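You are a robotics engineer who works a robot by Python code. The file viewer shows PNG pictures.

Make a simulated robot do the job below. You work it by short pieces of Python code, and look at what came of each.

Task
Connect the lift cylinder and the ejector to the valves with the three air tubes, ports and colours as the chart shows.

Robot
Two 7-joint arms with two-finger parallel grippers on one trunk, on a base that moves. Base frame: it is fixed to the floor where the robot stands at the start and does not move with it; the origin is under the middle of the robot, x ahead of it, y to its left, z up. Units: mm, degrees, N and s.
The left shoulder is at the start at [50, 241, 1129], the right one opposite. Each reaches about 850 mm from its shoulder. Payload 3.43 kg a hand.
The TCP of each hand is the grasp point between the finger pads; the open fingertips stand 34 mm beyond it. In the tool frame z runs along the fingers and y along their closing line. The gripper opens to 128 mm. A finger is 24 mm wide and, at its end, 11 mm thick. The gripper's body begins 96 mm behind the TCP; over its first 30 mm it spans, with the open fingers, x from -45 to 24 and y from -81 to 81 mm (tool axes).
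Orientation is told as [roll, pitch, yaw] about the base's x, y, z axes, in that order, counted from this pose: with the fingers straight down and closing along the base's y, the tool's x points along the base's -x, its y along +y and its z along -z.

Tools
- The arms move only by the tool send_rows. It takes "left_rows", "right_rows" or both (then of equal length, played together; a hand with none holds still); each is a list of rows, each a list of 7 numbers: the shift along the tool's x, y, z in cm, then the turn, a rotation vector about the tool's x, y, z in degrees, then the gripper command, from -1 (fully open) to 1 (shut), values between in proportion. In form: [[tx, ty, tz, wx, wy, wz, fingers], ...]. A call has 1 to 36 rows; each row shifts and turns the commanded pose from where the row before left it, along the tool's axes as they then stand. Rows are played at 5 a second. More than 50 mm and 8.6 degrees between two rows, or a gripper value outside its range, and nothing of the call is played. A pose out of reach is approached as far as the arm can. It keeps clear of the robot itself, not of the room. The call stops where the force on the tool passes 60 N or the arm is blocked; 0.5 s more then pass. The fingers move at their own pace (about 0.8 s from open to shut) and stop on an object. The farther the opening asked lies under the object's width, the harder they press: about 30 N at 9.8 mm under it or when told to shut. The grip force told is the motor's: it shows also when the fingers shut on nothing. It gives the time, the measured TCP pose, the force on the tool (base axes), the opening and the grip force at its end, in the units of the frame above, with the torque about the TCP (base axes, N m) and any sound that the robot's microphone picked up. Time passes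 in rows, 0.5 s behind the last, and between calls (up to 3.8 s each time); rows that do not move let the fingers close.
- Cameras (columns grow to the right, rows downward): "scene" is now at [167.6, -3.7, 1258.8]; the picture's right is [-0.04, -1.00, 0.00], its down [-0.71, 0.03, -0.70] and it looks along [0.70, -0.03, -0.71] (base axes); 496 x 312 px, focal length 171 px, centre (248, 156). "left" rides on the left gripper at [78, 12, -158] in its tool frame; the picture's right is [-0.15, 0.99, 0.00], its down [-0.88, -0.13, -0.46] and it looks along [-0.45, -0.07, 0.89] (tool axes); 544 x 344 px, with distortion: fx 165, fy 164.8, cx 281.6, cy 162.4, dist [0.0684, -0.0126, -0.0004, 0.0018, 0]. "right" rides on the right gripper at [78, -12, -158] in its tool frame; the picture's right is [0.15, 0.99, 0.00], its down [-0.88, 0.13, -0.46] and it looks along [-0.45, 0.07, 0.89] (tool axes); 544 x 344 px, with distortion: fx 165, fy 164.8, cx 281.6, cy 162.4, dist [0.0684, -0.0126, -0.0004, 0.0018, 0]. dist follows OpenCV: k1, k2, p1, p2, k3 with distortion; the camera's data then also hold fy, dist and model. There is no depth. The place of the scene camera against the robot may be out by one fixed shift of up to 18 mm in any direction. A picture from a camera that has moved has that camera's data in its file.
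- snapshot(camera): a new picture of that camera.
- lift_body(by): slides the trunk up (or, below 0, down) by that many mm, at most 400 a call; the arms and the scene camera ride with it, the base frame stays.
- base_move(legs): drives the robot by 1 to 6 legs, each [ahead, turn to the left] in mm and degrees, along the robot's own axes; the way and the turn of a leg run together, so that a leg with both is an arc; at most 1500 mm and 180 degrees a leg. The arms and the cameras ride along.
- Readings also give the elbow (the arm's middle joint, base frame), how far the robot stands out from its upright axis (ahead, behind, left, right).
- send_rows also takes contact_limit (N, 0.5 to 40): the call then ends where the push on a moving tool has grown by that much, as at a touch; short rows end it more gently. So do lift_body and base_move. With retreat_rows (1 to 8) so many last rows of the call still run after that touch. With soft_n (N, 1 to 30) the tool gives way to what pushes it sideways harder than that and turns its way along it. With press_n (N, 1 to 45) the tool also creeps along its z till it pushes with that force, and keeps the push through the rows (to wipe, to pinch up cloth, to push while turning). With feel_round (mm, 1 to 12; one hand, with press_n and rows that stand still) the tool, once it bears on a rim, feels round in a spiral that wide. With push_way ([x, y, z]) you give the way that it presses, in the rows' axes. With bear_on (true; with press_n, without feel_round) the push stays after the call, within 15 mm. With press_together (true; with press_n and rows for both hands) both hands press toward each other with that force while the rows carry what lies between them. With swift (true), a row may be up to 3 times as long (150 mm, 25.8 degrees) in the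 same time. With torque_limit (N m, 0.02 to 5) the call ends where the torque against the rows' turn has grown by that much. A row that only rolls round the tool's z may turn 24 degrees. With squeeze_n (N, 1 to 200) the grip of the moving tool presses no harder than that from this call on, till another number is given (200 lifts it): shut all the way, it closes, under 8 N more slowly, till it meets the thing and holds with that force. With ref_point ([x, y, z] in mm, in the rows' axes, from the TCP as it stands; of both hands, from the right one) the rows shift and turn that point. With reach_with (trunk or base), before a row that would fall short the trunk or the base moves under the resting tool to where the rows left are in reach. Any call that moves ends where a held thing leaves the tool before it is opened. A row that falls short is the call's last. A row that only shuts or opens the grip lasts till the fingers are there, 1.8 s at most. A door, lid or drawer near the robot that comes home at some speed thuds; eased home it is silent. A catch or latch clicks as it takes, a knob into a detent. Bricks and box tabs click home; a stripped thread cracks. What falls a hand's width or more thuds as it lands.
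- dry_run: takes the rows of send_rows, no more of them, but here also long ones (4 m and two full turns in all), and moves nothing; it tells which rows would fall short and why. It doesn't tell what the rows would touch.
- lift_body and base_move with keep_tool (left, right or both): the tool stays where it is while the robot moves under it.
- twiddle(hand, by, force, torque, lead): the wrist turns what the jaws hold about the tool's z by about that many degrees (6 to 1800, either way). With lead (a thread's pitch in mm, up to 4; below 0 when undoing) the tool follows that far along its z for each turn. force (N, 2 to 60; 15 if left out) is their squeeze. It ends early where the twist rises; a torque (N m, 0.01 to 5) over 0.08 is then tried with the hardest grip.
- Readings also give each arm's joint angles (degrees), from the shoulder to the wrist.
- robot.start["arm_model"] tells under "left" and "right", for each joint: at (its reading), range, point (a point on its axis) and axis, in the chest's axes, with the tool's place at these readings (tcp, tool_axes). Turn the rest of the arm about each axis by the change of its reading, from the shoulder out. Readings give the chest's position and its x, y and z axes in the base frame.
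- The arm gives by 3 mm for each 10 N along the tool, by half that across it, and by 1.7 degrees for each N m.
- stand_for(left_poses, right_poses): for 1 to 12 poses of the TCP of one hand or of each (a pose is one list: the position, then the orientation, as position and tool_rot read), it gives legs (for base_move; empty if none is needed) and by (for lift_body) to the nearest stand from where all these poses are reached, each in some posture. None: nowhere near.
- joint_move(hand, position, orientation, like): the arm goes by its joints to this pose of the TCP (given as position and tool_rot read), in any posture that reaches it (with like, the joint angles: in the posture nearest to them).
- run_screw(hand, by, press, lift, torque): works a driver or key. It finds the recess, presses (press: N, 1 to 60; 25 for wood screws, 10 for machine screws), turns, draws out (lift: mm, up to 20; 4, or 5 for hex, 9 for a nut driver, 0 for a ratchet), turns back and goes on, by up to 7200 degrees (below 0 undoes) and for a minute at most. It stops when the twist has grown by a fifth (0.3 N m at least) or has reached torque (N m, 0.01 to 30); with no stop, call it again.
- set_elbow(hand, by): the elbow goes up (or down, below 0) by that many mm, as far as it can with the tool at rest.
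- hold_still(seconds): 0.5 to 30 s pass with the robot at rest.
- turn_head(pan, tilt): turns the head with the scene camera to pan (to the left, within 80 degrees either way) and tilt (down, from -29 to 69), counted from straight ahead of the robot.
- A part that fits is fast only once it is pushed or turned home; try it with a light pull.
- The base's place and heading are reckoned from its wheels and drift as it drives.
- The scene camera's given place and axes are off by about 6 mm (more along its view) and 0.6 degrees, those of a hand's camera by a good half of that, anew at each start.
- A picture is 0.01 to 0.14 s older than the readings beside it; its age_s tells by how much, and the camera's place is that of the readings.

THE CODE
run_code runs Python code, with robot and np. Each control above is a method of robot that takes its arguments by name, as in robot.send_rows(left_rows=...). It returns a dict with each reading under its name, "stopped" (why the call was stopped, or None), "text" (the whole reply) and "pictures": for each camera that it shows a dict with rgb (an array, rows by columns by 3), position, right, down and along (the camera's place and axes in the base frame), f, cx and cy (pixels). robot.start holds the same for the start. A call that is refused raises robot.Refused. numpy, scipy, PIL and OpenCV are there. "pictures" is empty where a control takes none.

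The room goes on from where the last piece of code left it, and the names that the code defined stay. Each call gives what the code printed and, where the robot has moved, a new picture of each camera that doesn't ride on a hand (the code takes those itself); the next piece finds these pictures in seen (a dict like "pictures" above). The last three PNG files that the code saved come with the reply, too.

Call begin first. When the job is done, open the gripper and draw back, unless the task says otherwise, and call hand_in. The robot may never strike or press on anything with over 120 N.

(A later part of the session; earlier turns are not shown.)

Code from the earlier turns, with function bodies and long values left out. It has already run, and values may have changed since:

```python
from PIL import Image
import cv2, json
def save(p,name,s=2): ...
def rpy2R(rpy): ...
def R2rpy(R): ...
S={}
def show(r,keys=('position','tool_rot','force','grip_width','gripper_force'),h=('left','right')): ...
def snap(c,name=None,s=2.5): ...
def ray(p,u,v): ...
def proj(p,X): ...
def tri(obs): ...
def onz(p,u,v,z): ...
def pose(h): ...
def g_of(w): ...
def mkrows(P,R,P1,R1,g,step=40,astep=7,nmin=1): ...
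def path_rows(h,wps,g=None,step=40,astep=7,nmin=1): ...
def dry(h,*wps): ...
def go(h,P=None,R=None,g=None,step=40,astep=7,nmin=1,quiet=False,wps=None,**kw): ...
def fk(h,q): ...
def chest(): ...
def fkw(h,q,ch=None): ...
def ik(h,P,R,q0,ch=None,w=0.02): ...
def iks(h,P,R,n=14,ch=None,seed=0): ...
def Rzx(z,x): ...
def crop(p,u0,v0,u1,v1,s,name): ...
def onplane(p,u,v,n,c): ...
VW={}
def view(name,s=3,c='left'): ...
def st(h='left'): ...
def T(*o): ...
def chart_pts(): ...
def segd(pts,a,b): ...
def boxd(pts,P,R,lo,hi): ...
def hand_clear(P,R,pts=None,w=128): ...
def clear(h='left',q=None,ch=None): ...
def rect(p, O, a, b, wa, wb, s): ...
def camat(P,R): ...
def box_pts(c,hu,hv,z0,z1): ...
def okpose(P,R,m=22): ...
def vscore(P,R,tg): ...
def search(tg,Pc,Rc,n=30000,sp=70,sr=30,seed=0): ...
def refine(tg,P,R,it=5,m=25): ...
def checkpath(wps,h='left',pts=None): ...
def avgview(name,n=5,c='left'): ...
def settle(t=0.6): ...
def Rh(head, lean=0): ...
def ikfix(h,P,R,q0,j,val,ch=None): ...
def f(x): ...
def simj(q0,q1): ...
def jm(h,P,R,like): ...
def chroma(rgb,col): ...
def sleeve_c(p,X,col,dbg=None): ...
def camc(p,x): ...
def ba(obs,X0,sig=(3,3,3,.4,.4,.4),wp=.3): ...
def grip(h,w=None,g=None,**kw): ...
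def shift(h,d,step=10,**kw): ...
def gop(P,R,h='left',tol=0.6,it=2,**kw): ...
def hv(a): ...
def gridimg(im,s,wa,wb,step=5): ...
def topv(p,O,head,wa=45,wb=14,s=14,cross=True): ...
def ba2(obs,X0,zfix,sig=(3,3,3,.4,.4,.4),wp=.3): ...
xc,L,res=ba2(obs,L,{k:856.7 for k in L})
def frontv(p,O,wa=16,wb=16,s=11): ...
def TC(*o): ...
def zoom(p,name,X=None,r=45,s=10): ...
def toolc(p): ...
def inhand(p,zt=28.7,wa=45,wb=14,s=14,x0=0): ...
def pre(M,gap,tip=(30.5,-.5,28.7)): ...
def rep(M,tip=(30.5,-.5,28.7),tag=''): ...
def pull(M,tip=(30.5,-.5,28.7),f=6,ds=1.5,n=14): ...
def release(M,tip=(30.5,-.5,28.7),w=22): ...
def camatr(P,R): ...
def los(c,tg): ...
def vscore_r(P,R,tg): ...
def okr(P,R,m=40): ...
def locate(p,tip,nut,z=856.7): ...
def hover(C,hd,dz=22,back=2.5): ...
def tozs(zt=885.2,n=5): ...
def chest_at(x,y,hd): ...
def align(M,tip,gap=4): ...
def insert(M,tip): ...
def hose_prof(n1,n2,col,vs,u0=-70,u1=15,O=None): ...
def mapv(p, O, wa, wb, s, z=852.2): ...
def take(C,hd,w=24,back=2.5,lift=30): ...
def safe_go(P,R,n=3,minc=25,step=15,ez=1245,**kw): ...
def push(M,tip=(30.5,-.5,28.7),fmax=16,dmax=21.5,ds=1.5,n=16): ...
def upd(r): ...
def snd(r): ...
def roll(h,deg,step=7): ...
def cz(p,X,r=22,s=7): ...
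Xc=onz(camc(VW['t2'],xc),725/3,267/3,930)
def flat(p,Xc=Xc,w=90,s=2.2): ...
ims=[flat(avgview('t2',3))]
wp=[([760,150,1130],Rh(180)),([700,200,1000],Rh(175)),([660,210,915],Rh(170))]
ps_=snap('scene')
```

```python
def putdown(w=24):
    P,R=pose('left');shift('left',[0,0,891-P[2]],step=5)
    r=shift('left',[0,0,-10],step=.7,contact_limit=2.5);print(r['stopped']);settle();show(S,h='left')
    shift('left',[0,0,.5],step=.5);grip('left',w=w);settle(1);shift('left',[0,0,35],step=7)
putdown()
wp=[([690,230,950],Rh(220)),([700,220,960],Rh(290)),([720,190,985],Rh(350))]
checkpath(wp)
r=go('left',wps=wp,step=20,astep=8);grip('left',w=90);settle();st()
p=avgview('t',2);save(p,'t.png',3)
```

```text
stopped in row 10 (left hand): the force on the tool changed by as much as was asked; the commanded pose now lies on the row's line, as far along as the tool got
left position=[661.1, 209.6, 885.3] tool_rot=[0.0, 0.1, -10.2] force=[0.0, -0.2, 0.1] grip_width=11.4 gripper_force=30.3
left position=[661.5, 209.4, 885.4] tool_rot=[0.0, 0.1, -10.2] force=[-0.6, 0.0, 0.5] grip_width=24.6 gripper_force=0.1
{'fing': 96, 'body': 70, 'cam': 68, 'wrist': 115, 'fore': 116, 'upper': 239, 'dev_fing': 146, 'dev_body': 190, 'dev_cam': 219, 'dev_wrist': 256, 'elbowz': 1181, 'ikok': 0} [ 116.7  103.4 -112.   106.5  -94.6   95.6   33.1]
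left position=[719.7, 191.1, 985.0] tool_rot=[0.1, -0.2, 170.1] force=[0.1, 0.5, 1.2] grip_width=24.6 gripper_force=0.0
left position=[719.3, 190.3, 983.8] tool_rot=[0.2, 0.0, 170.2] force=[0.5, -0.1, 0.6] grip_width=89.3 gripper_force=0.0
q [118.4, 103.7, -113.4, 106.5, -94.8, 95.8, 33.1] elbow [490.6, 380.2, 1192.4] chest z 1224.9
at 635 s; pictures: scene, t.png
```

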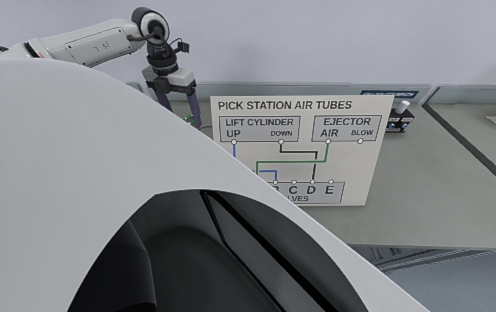

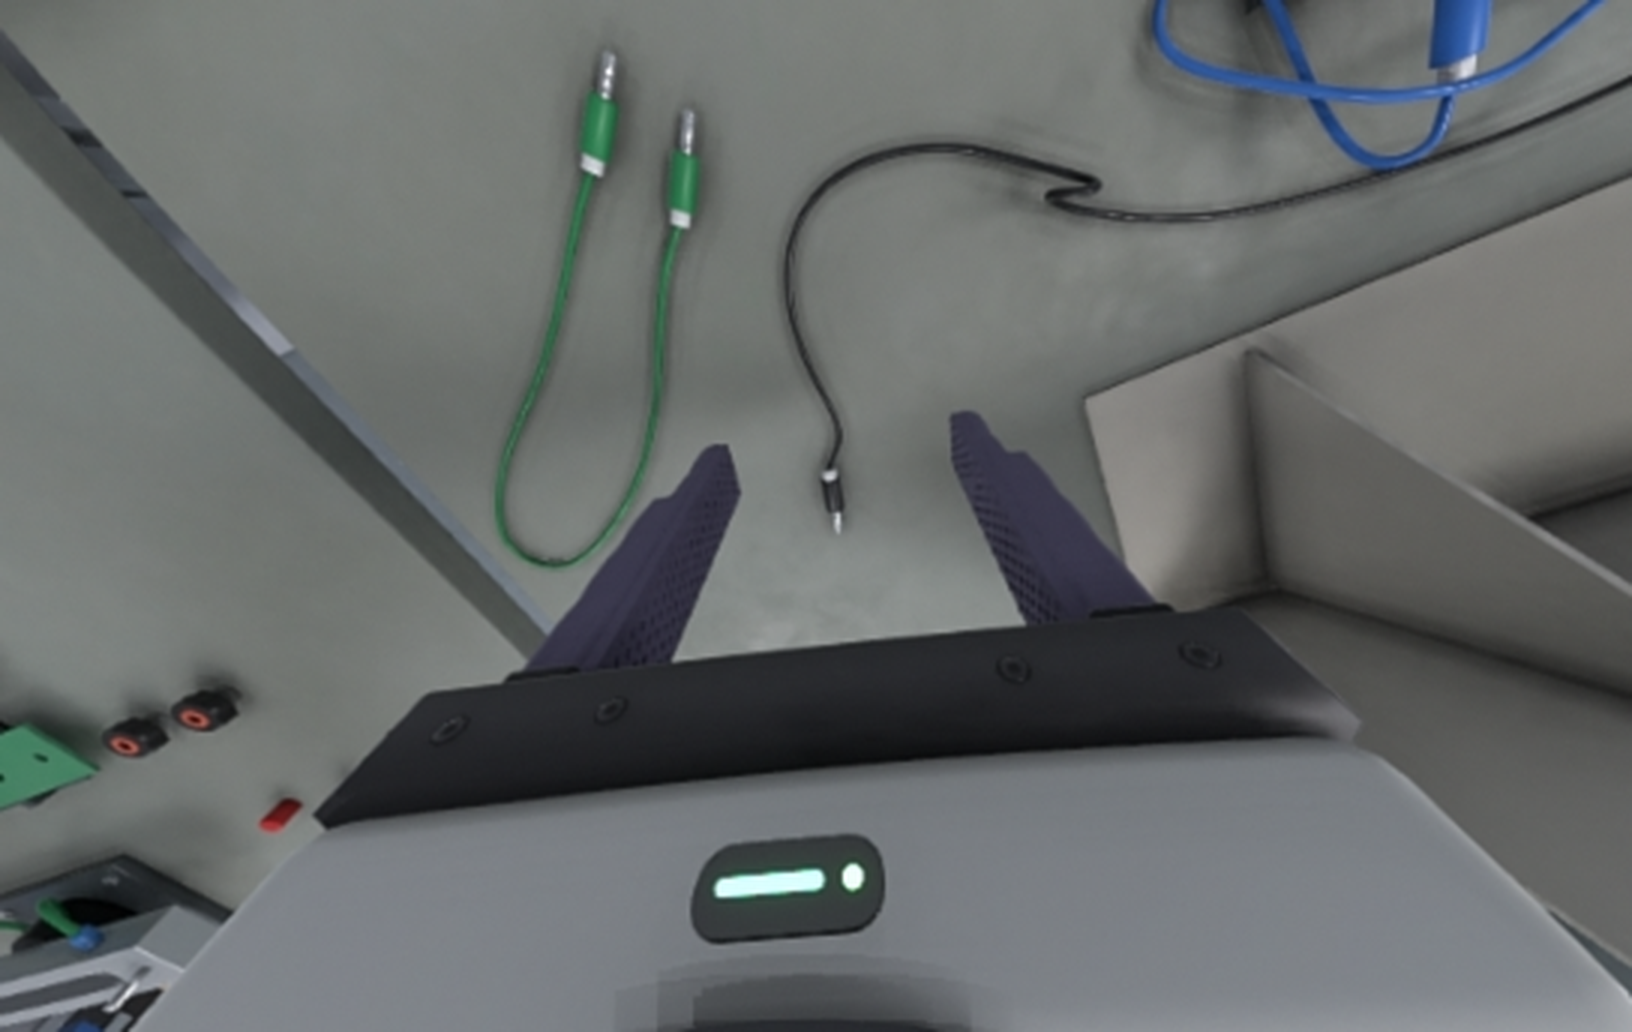

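```python
Ck,hk=locate(VW['t'],(839,533),(830,476));print(Ck)
grip('left',w=28)
p=hover(Ck,hk-180,28,back=0)
```

```text
len 42.8 head 169.2
[655.  216.7 856.7]
left position=[719.3, 190.3, 983.9] tool_rot=[0.2, 0.0, 170.2] force=[0.1, 0.6, -0.2] grip_width=28.1 gripper_force=0.0
left position=[655.2, 216.3, 914.0] tool_rot=[-0.2, -0.1, 169.1] force=[-0.3, 0.6, 0.1] grip_width=28.1 gripper_force=0.0
q [111.9, 116.8, -118.1, 118.0, -102.7, 87.5, 32.0] elbow [421.6, 402.1, 1165.5] chest z 1223.1
at 641 s; pictures: scene, c1.png
```

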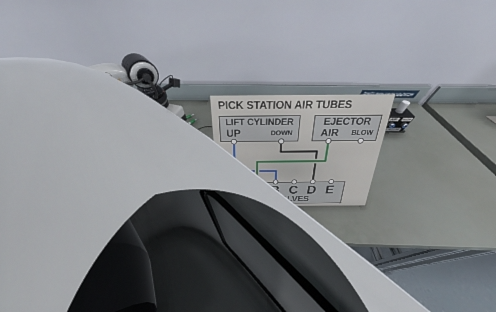

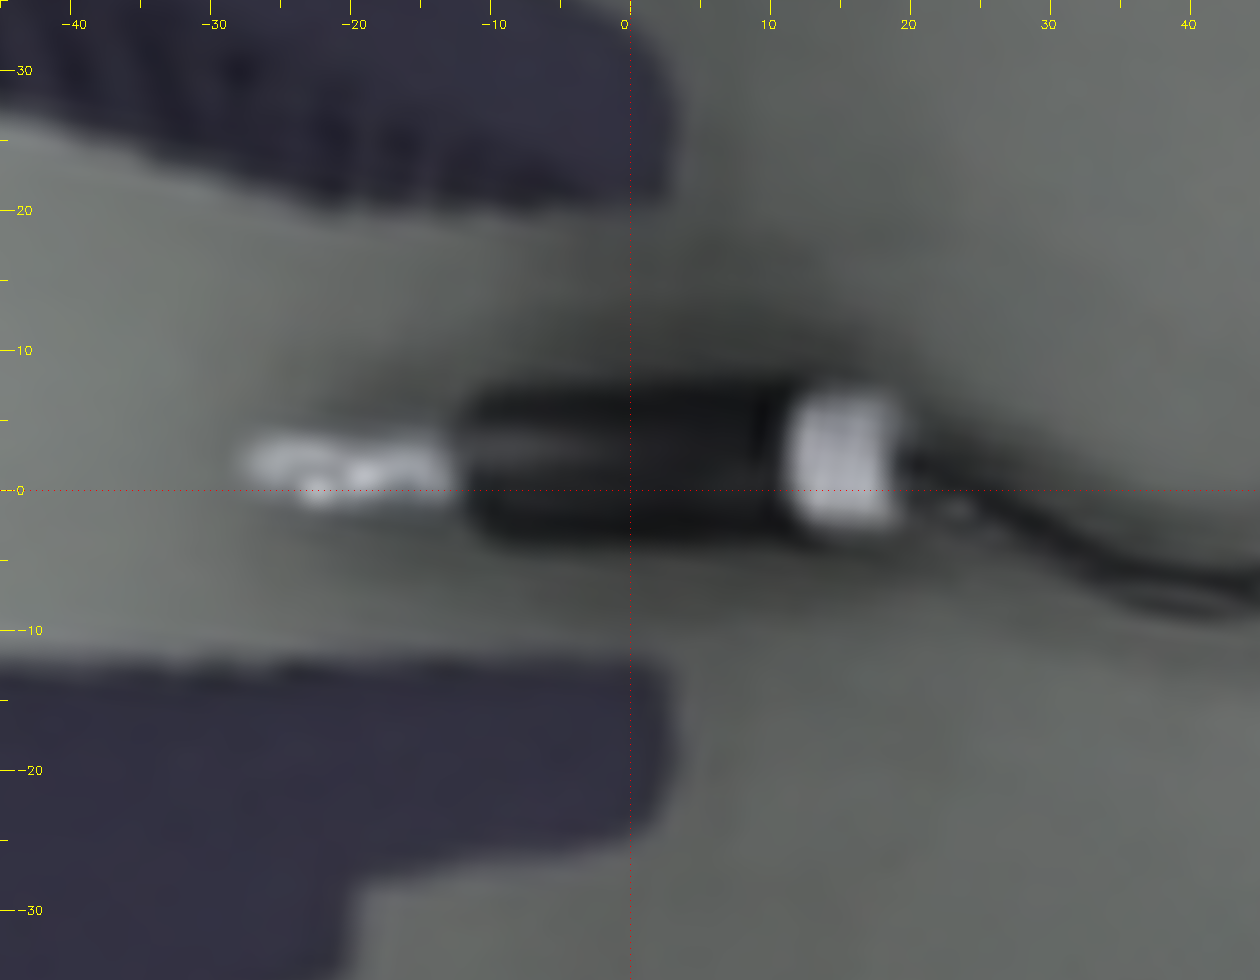

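```python
take(Ck+hv(hk-90)*1.8,hk-180,w=26,back=0,lift=30)
wp=[([670,270,1080],Rh(-40)),([690,290,1080],Rh(-120)),([660,150,930],Rh(-120))]
checkpath(wp[:2])
r=go('left',wps=wp[:2],step=12,astep=6);settle(1);st();print(S['left_force'])
p=avgview('t',2);save(p,'t.png',3)
```

```text
left position=[654.0, 217.3, 912.9] tool_rot=[0.0, 0.0, 169.1] force=[0.1, -0.9, 0.5] grip_width=25.9 gripper_force=0.0
left position=[654.4, 220.2, 903.1] tool_rot=[0.0, 0.0, 169.1] force=[-0.1, 1.0, -0.8] grip_width=25.9 gripper_force=0.0
left position=[655.2, 217.5, 886.9] tool_rot=[0.0, 0.0, 169.0] force=[0.1, 0.7, 0.0] grip_width=25.9 gripper_force=0.1
z 887.0 [0.1, 0.7, 0.0]
z 885.1 [0.0, -0.6, -0.7]
left position=[655.4, 217.6, 885.1] tool_rot=[0.0, 0.0, 169.0] force=[0.2, 0.2, -0.3] grip_width=11.7 gripper_force=30.1
left position=[655.4, 217.6, 885.1] tool_rot=[0.0, 0.0, 169.0] force=[-0.3, 0.6, 0.7] grip_width=11.7 gripper_force=29.9
z at grip 885.0938474489817
left position=[655.0, 218.2, 911.2] tool_rot=[0.0, 0.0, 169.0] force=[0.3, 0.4, 0.1] grip_width=11.7 gripper_force=30.1
{'fing': 110, 'body': 94, 'cam': 136, 'wrist': 125, 'fore': 128, 'upper': 249, 'dev_fing': 214, 'dev_body': 220, 'dev_cam': 233, 'dev_wrist': 274, 'elbowz': 1165, 'ikok': 0} [101.5 113.3 -79.3 102.9 -89.7 111.8 -91.7]
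left position=[691.5, 289.0, 1086.0] tool_rot=[0.1, 0.2, 60.3] force=[-0.2, -0.4, -0.7] grip_width=11.7 gripper_force=30.1
q [75.7, 116.3, -64.9, 102.6, -80.9, 100.6, -92.3] elbow [423.3, 410.3, 1263.2] chest z 1225.6
[0.8, 1.2, -0.2]
at 664 s; pictures: scene, c1.png, t.png
```

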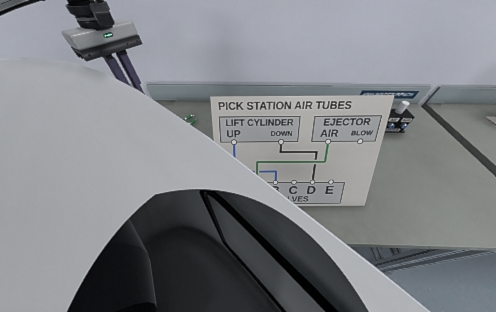

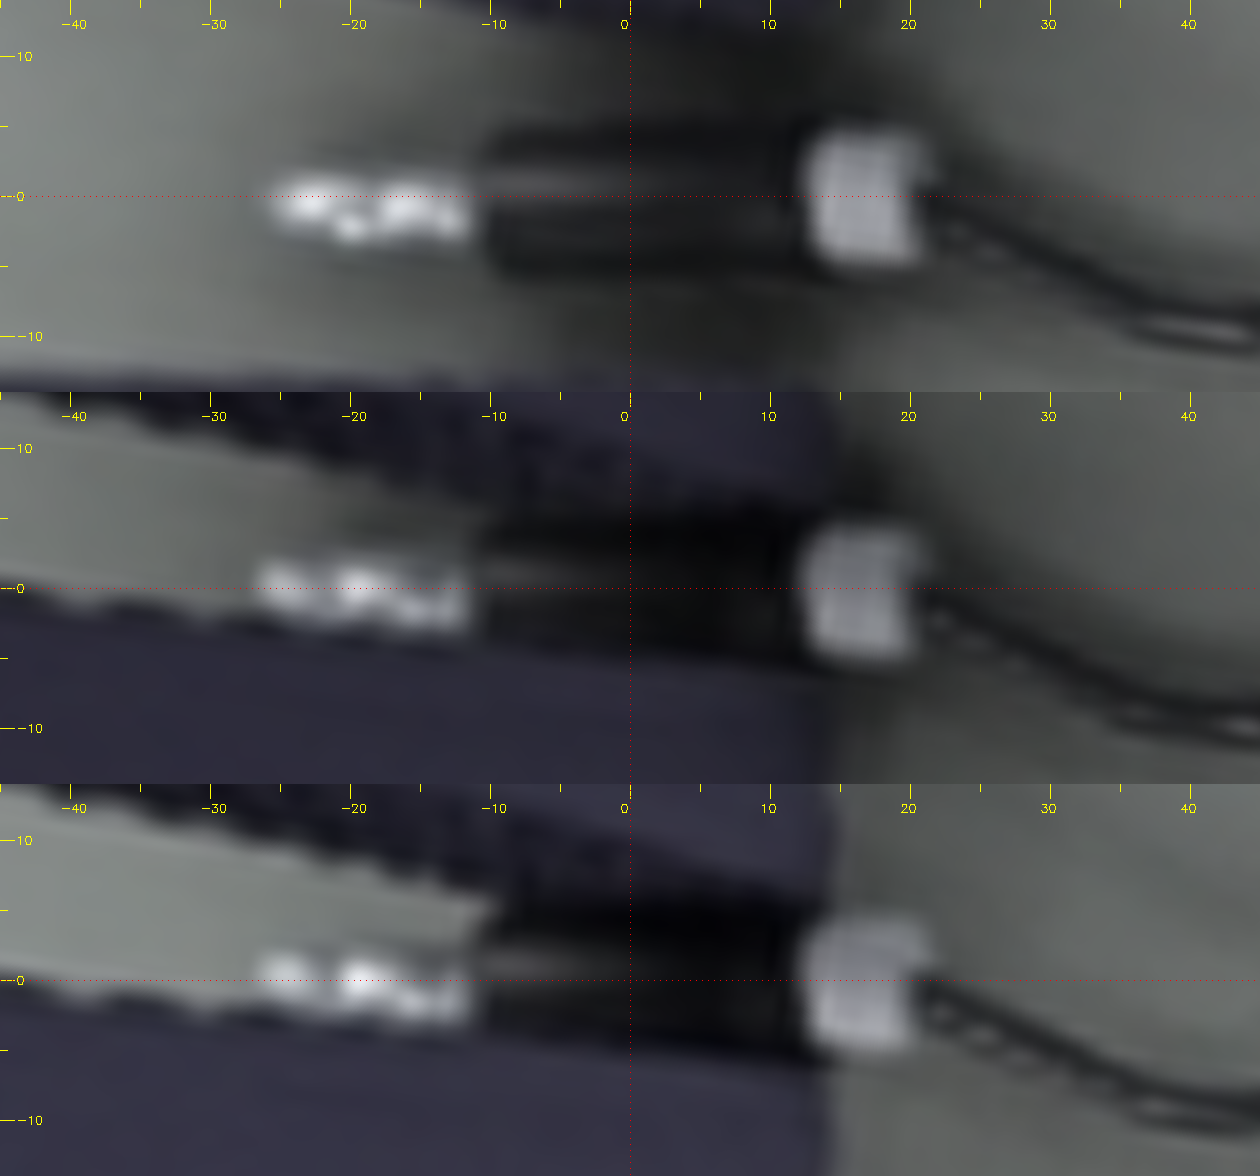

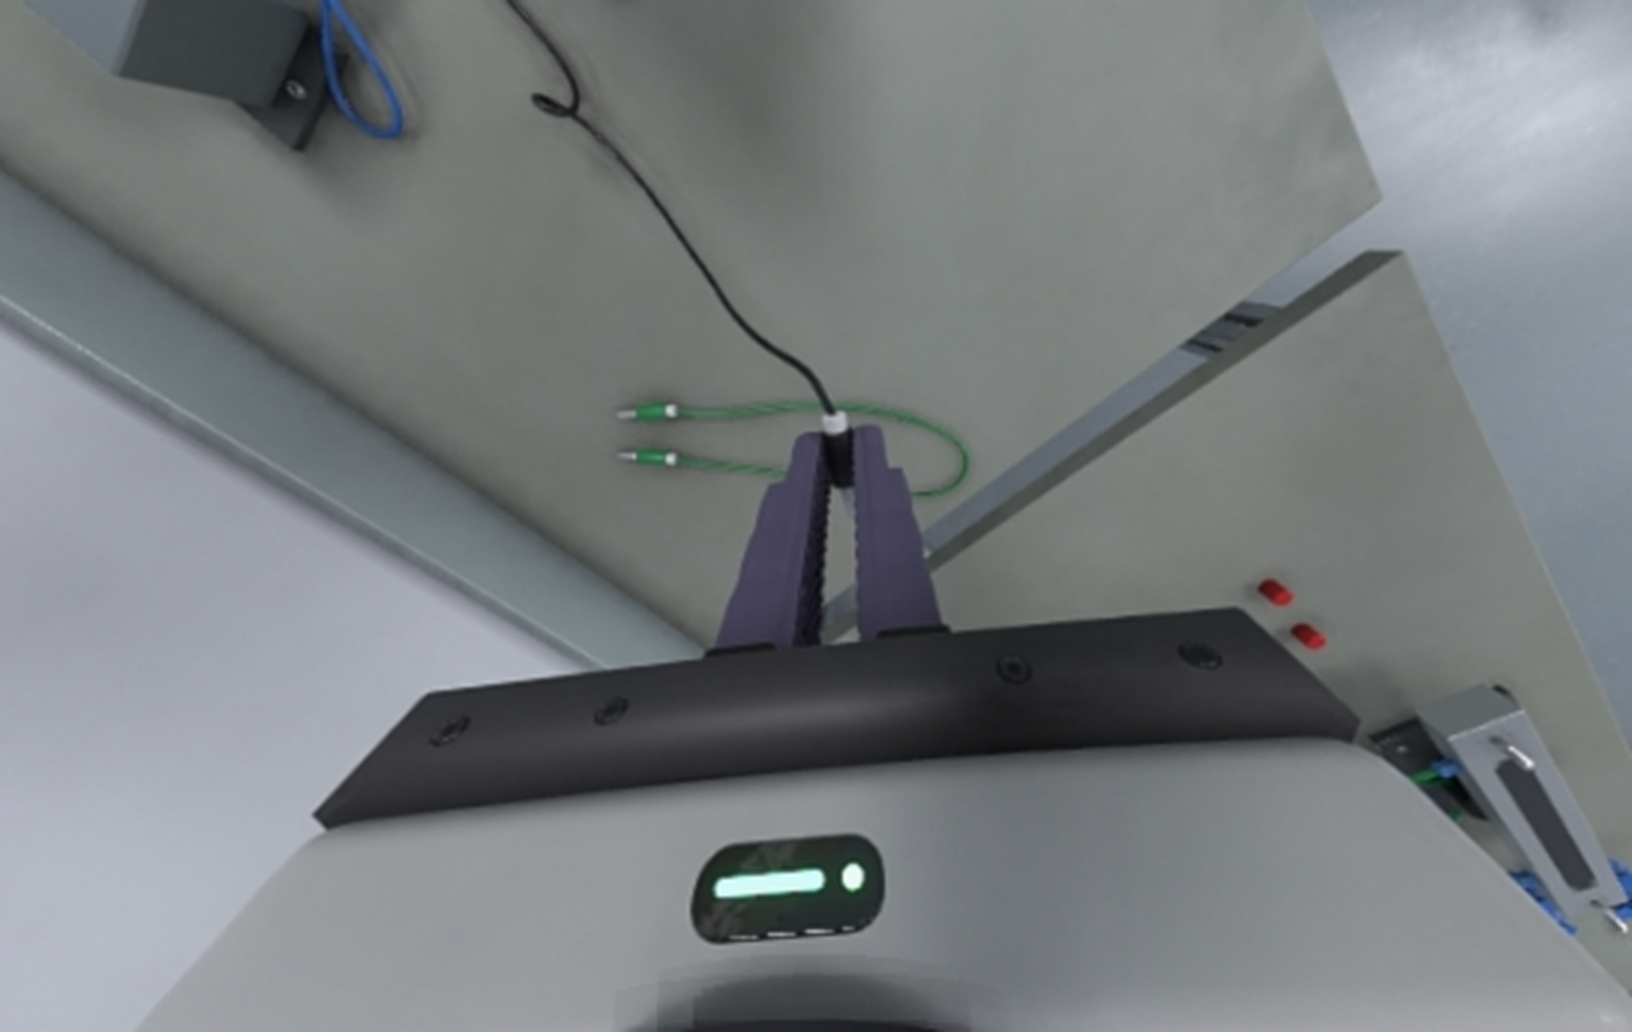

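```python
Xc=onz(camc(VW['t'],xc),560/3,105/3,900);print(Xc)
a=flat(VW['t'],Xc,110,3)
roll('left',35);settle(1);b=flat(avgview('t',2),Xc,110,3)
roll('left',35);settle(1);st();p=avgview('t',2);save(p,'t.png',3)
Image.fromarray(np.hstack([a,b,flat(p,Xc,110,3)])).save('c1.png')
```

```text
[724.2  87.5 900. ]
left position=[689.6, 289.3, 1083.4] tool_rot=[0.0, 0.3, 25.2] force=[-0.1, -0.5, 0.3] grip_width=11.7 gripper_force=30.4
left position=[689.7, 289.0, 1085.5] tool_rot=[-0.3, 0.1, -9.7] force=[0.6, 0.2, -0.5] grip_width=11.7 gripper_force=30.3
q [80.3, 115.6, -68.0, 102.8, -82.7, 102.0, -161.7] elbow [421.7, 408.5, 1257.0] chest z 1227.9
at 669 s; pictures: scene, t.png, c1.png
```

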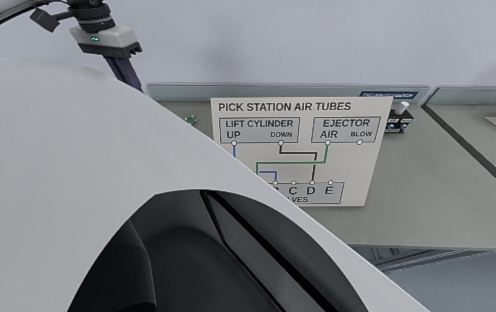

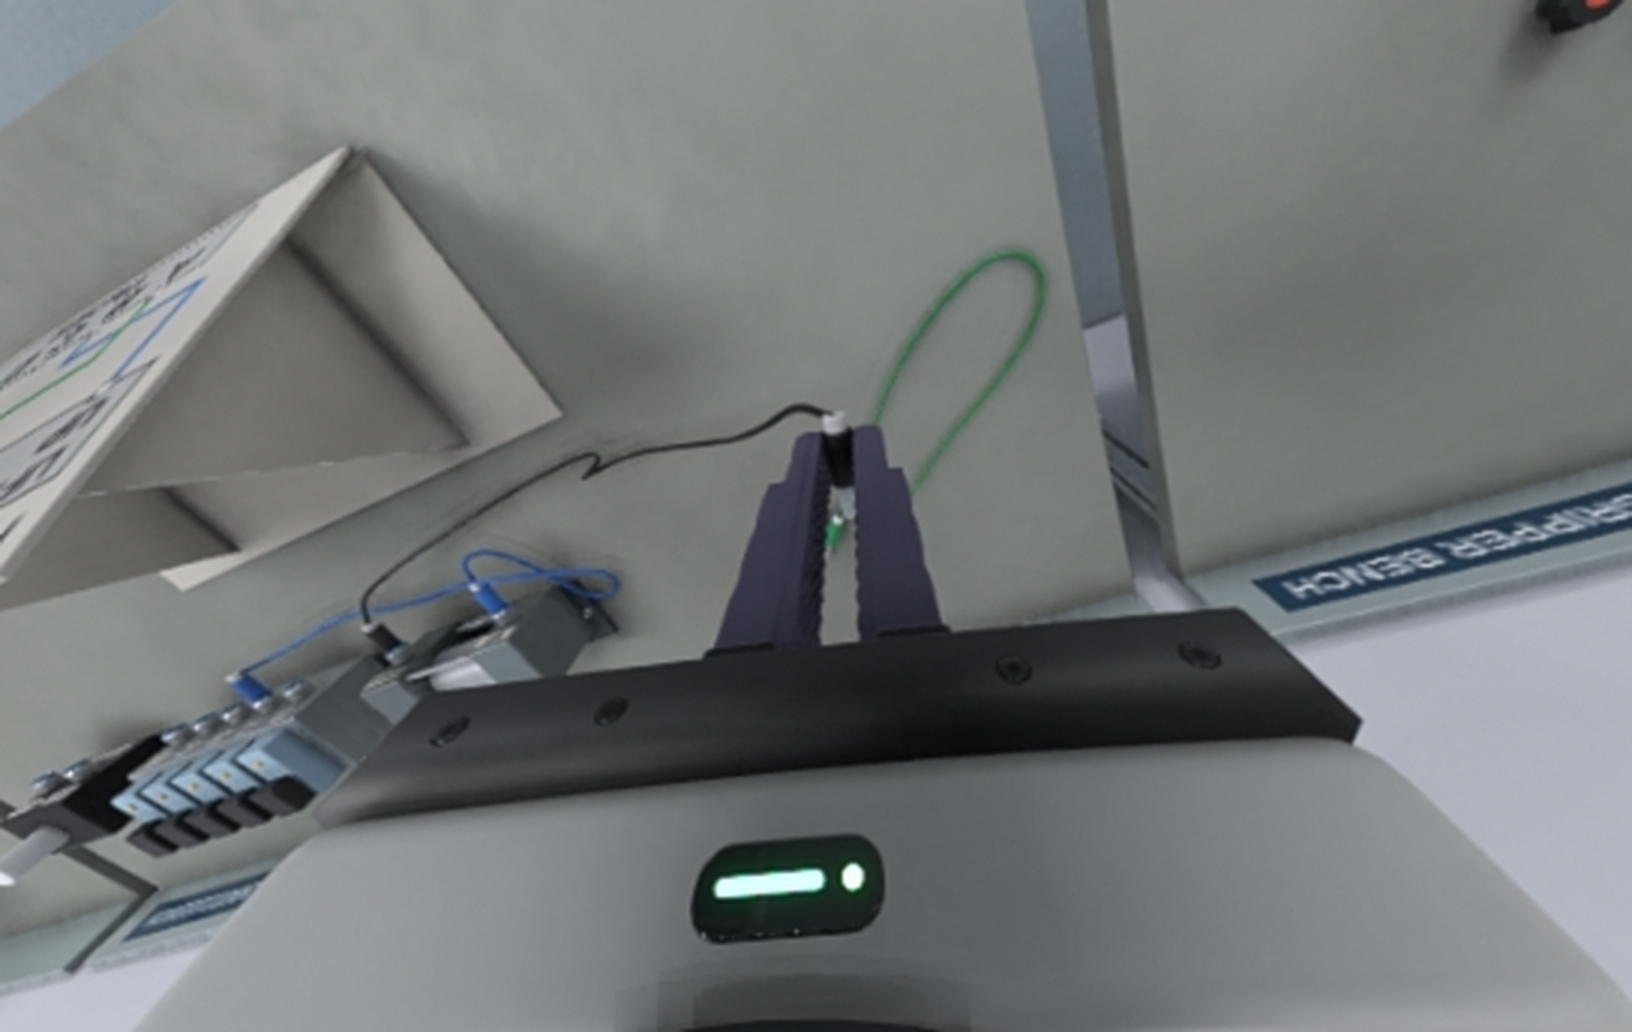

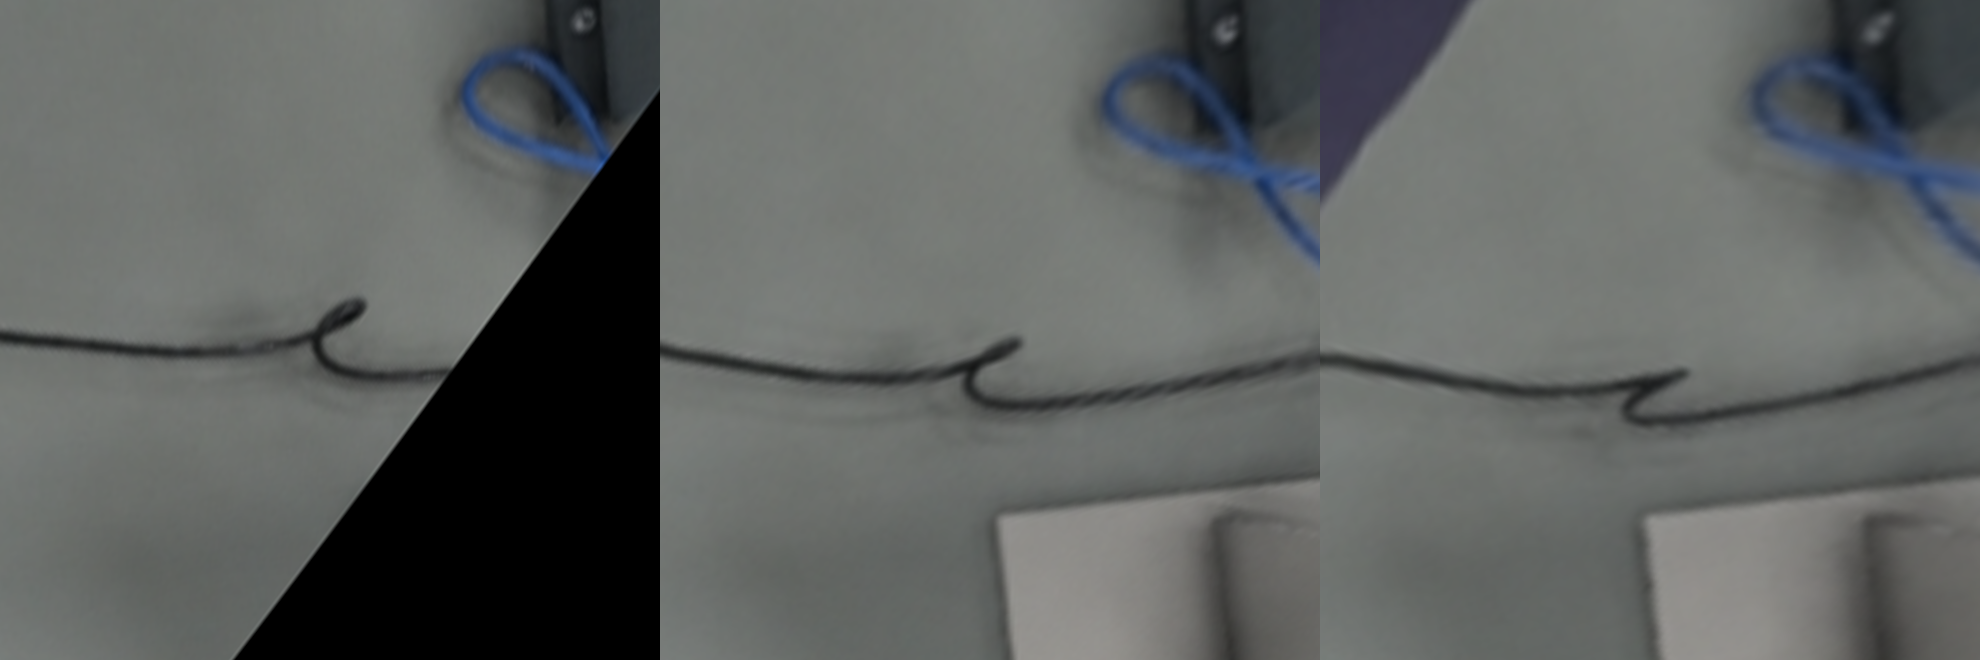

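```python
D0=np.array([775,-168,900.]);ims=[]
for i in range(4):
    P,R=pose('left');rear=P+R@[20,0,28];d=(rear-D0)/np.linalg.norm(rear-D0)
    r=shift('left',d*(20 if i<2 else 15),step=1,contact_limit=2);settle(.8);P,R=pose('left')
    print(np.linalg.norm(P+R@[20,0,28]-D0).round(),S['left_force'],r['stopped'],S['left_joint angles'])
    p=avgview('t',2);ims.append(cv2.resize(p['rgb'][110:230,100:300],None,fx=4,fy=4,interpolation=cv2.INTER_CUBIC))
    if r['stopped']:break
while len(ims)<4: ims.append(ims[0]*0)
Image.fromarray(np.vstack([np.hstack(ims[:2]),np.hstack(ims[2:])])).save('c1.png')
```

```text
517.0 [0.5, -0.4, 0.4] None [80.2, 117.2, -67.3, 101.2, -82.6, 102.9, -165.3]
535.0 [0.7, -0.5, -0.8] None [76.3, 119.6, -65.1, 99.4, -80.9, 101.7, -168.8]
551.0 [0.1, 0.3, -0.4] None [76.2, 120.9, -64.8, 97.9, -80.9, 102.2, -171.4]
565.0 [0.2, -0.2, 0.0] None [97.1, 117.5, -71.5, 96.5, -90.7, 115.1, -172.2]
at 688 s; pictures: scene, c1.png
```

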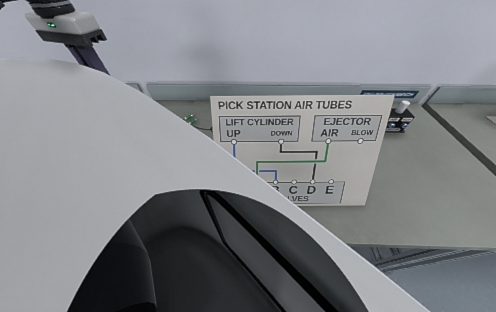

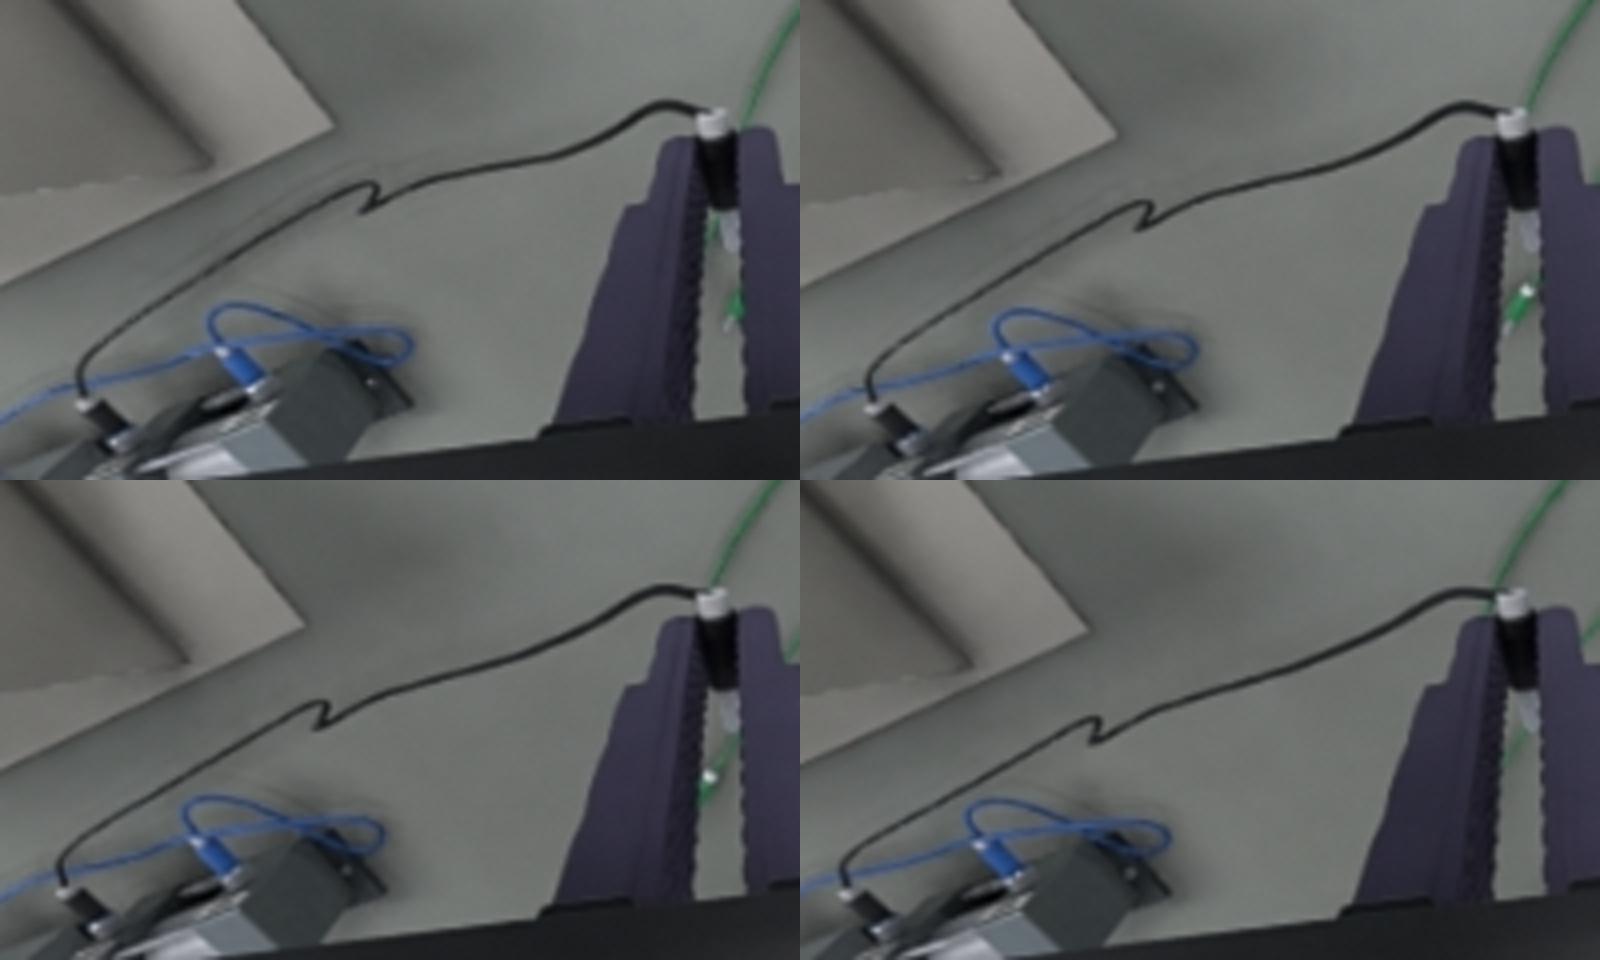

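```python
shift('left',[0,-6,-30],step=6);roll('left',-14);ims=[]
for i in range(4):
    P,R=pose('left');rear=P+R@[20,0,28];d=np.array([-.1,1,0])
    r=shift('left',d*(20 if i==0 else 11),step=.6,contact_limit=2);settle(.8);P,R=pose('left')
    print(np.linalg.norm(P+R@[20,0,28]-D0).round(),S['left_force'],r['stopped'],S['left_joint angles'])
    p=avgview('t',2);ims.append(cv2.resize(p['rgb'][110:230,100:300],None,fx=4,fy=4,interpolation=cv2.INTER_CUBIC))
    if r['stopped'] or np.linalg.norm(S['left_force'])>1.8:break
while len(ims)<4: ims.append(ims[0]*0)
Image.fromarray(np.vstack([np.hstack(ims[:2]),np.hstack(ims[2:])])).save('c1.png')
```

```text
left position=[676.7, 346.7, 1075.6] tool_rot=[0.2, 0.0, 3.9] force=[0.5, -0.2, -0.5] grip_width=11.7 gripper_force=30.5
567.0 [-0.4, 0.1, -0.1] None [78.5, 123.3, -69.9, 96.3, -82.7, 99.7, -162.5]
576.0 [-0.2, -0.4, -0.9] None [78.4, 123.8, -70.0, 94.7, -82.8, 99.7, -164.5]
588.0 [0.6, -1.2, -1.3] None [78.2, 124.2, -70.3, 92.8, -83.0, 99.6, -166.8]
at 708 s; pictures: scene, c1.png
```

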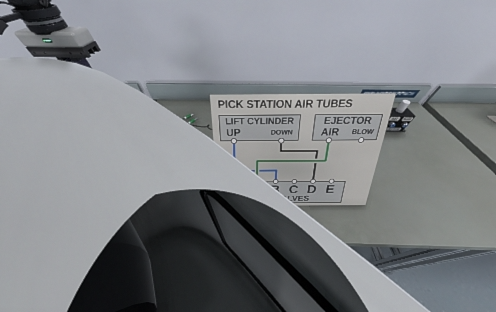

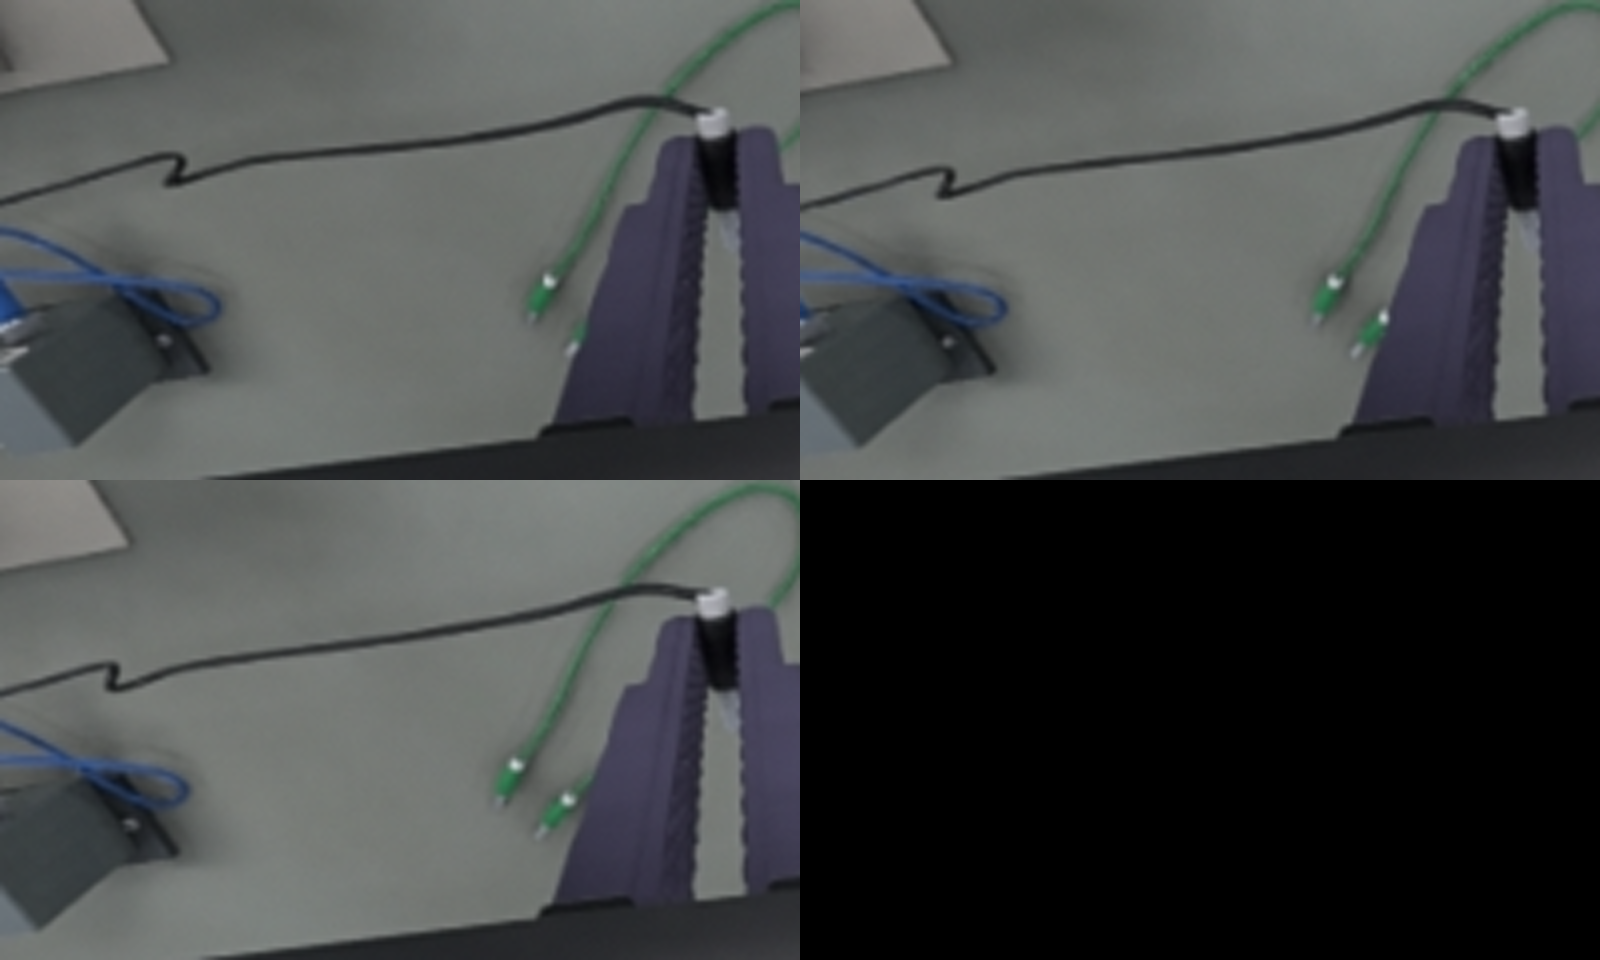

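```python
roll('left',-10);ims=[]
for i in range(6):
    r=shift('left',np.array([-.1,1,0.1])*8,step=.5,contact_limit=2.2);settle(2);F=np.array(S['left_force']);P,R=pose('left')
    print(np.linalg.norm(P+R@[20,0,28]-D0).round(),F,r['stopped'],S['left_joint angles'])
    p=avgview('t',2);ims.append(cv2.resize(p['rgb'][110:230,70:300],None,fx=3,fy=3,interpolation=cv2.INTER_CUBIC))
    if r['stopped'] or -F[1]>1.5:break
while len(ims)<6: ims.append(ims[0]*0)
Image.fromarray(np.vstack([np.hstack(ims[:2]),np.hstack(ims[2:4]),np.hstack(ims[4:])])).save('c1.png')
```

```text
left position=[674.2, 391.2, 1075.3] tool_rot=[0.2, 0.0, 14.2] force=[0.0, 0.1, -1.5] grip_width=11.7 gripper_force=29.7
594.0 [ 0.2 -0.6  0. ] None [80.5, 124.2, -72.2, 91.8, -84.5, 99.8, -157.8]
602.0 [ 0.3 -0.5  0.7] None [80.3, 124.4, -72.2, 90.2, -84.6, 99.8, -159.6]
611.0 [-0.6 -0.9 -0.1] None [80.2, 124.7, -72.4, 88.9, -84.7, 99.7, -161.2]
618.0 [-1.3 -0.7 -0.2] None [80.0, 124.7, -72.6, 87.5, -84.8, 99.4, -162.7]
625.0 [ 0.7 -1.9 -0.4] None [79.7, 124.7, -72.5, 85.5, -84.9, 99.4, -164.6]
at 737 s; pictures: scene, c1.png
```

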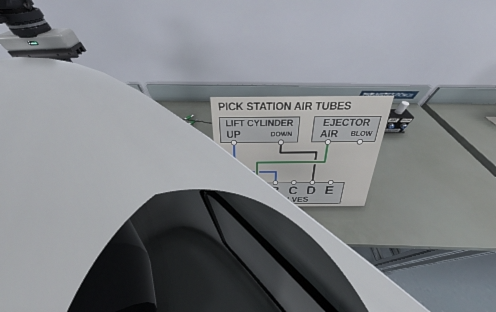

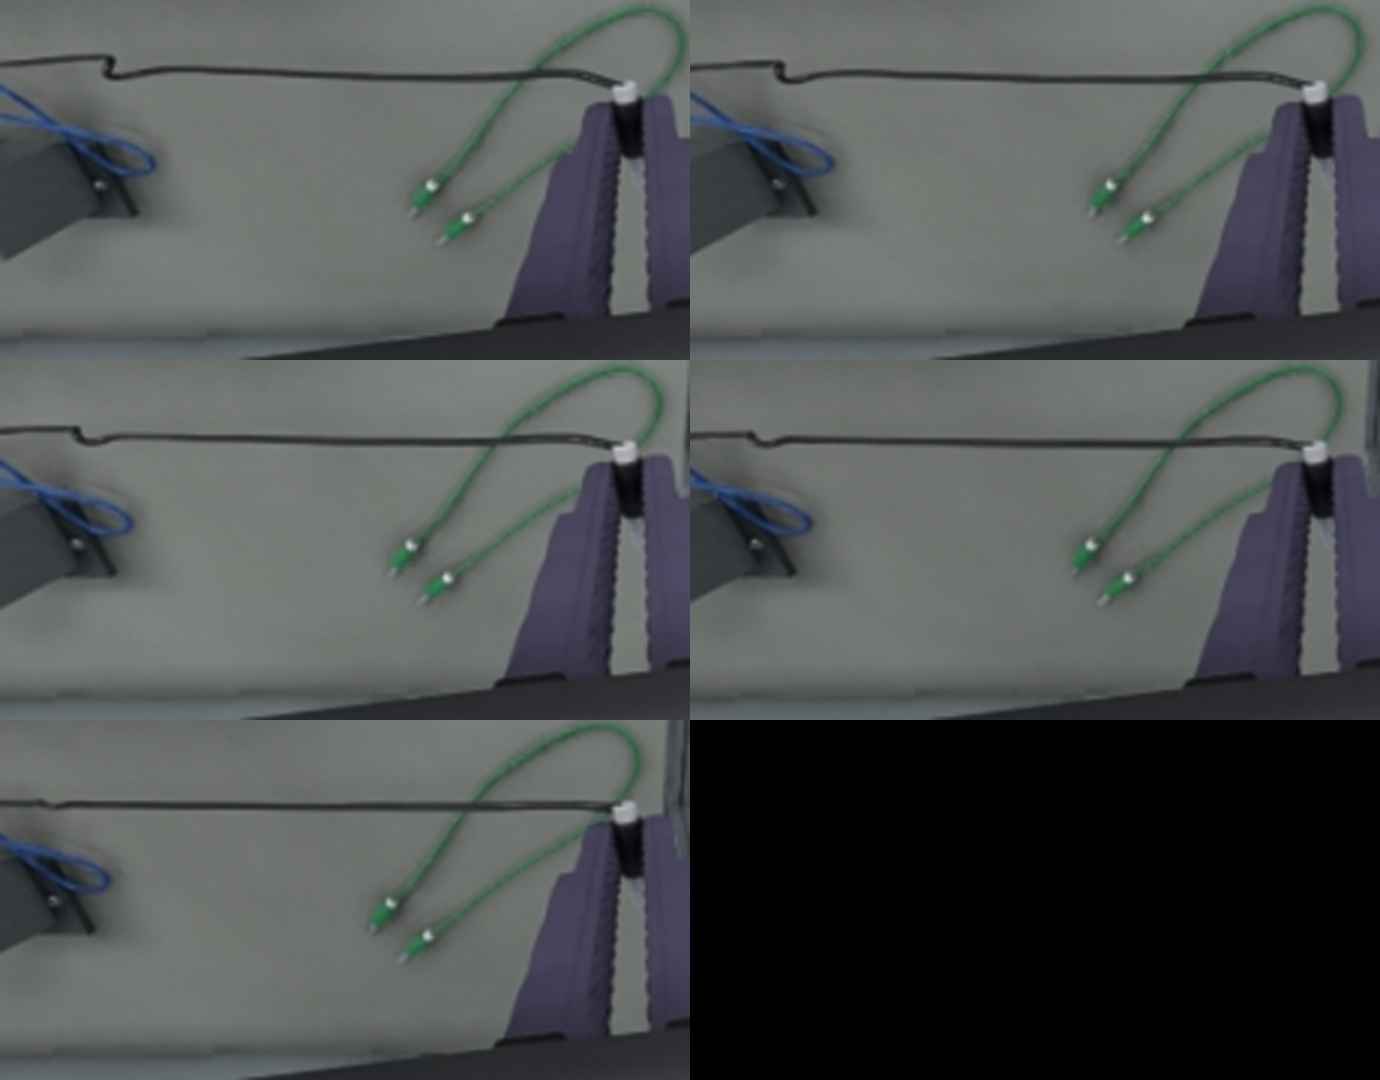

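```python
wp=[([640,350,1020],Rh(200)),([615,300,925],Rh(205))]
checkpath(wp)
r=go('left',wps=wp,step=12);settle();st();view('t0')
putdown()
wp=[([640,290,950],Rh(290)),([670,280,975],Rh(20))]
checkpath(wp)
r=go('left',wps=wp,step=20,astep=8);grip('left',w=70);settle();st()
p=avgview('t',2);save(p,'t.png',3)
```

```text
{'fing': 183, 'body': 160, 'cam': 206, 'wrist': 199, 'fore': 198, 'upper': 255, 'dev_fing': 281, 'dev_body': 293, 'dev_cam': 377, 'dev_wrist': 345, 'elbowz': 1243, 'ikok': 0} [  83.5  128.7 -100.5  118.7  -93.9   74.5 -125.8]
left position=[612.7, 300.5, 925.4] tool_rot=[-0.1, 0.1, 24.6] force=[-0.2, 0.0, 0.5] grip_width=11.7 gripper_force=29.6
q [82.6, 129.3, -99.0, 119.0, -93.0, 74.9, -126.6] elbow [350.6, 424.3, 1241.0] chest z 1220.6
stopped in row 7 (left hand): the force on the tool changed by as much as was asked; the commanded pose now lies on the row's line, as far along as the tool got
left position=[613.5, 300.5, 889.6] tool_rot=[0.0, 0.2, 24.6] force=[-0.4, 1.1, 0.3] grip_width=11.7 gripper_force=29.8
left position=[612.0, 301.6, 888.5] tool_rot=[-0.1, 0.1, 25.1] force=[-0.1, -0.4, 0.3] grip_width=23.7 gripper_force=0.1
{'fing': 159, 'body': 136, 'cam': 123, 'wrist': 182, 'fore': 192, 'upper': 253, 'dev_fing': 241, 'dev_body': 271, 'dev_cam': 277, 'dev_wrist': 333, 'elbowz': 1242, 'ikok': 0} [ 81.3 119.4 -87.3 111.2 -87.8  83.9  50.8]
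left position=[669.9, 279.5, 977.4] tool_rot=[0.2, -0.1, -159.8] force=[-0.6, -0.6, 0.2] grip_width=23.7 gripper_force=0.1
left position=[669.9, 279.6, 977.3] tool_rot=[0.0, -0.1, -160.3] force=[0.6, 0.6, -0.2] grip_width=70.4 gripper_force=0.1
q [80.7, 119.7, -85.6, 111.2, -86.9, 84.9, 50.4] elbow [406.2, 417.5, 1240.1] chest z 1216.1
at 757 s; pictures: scene, t0.png, t.png
```

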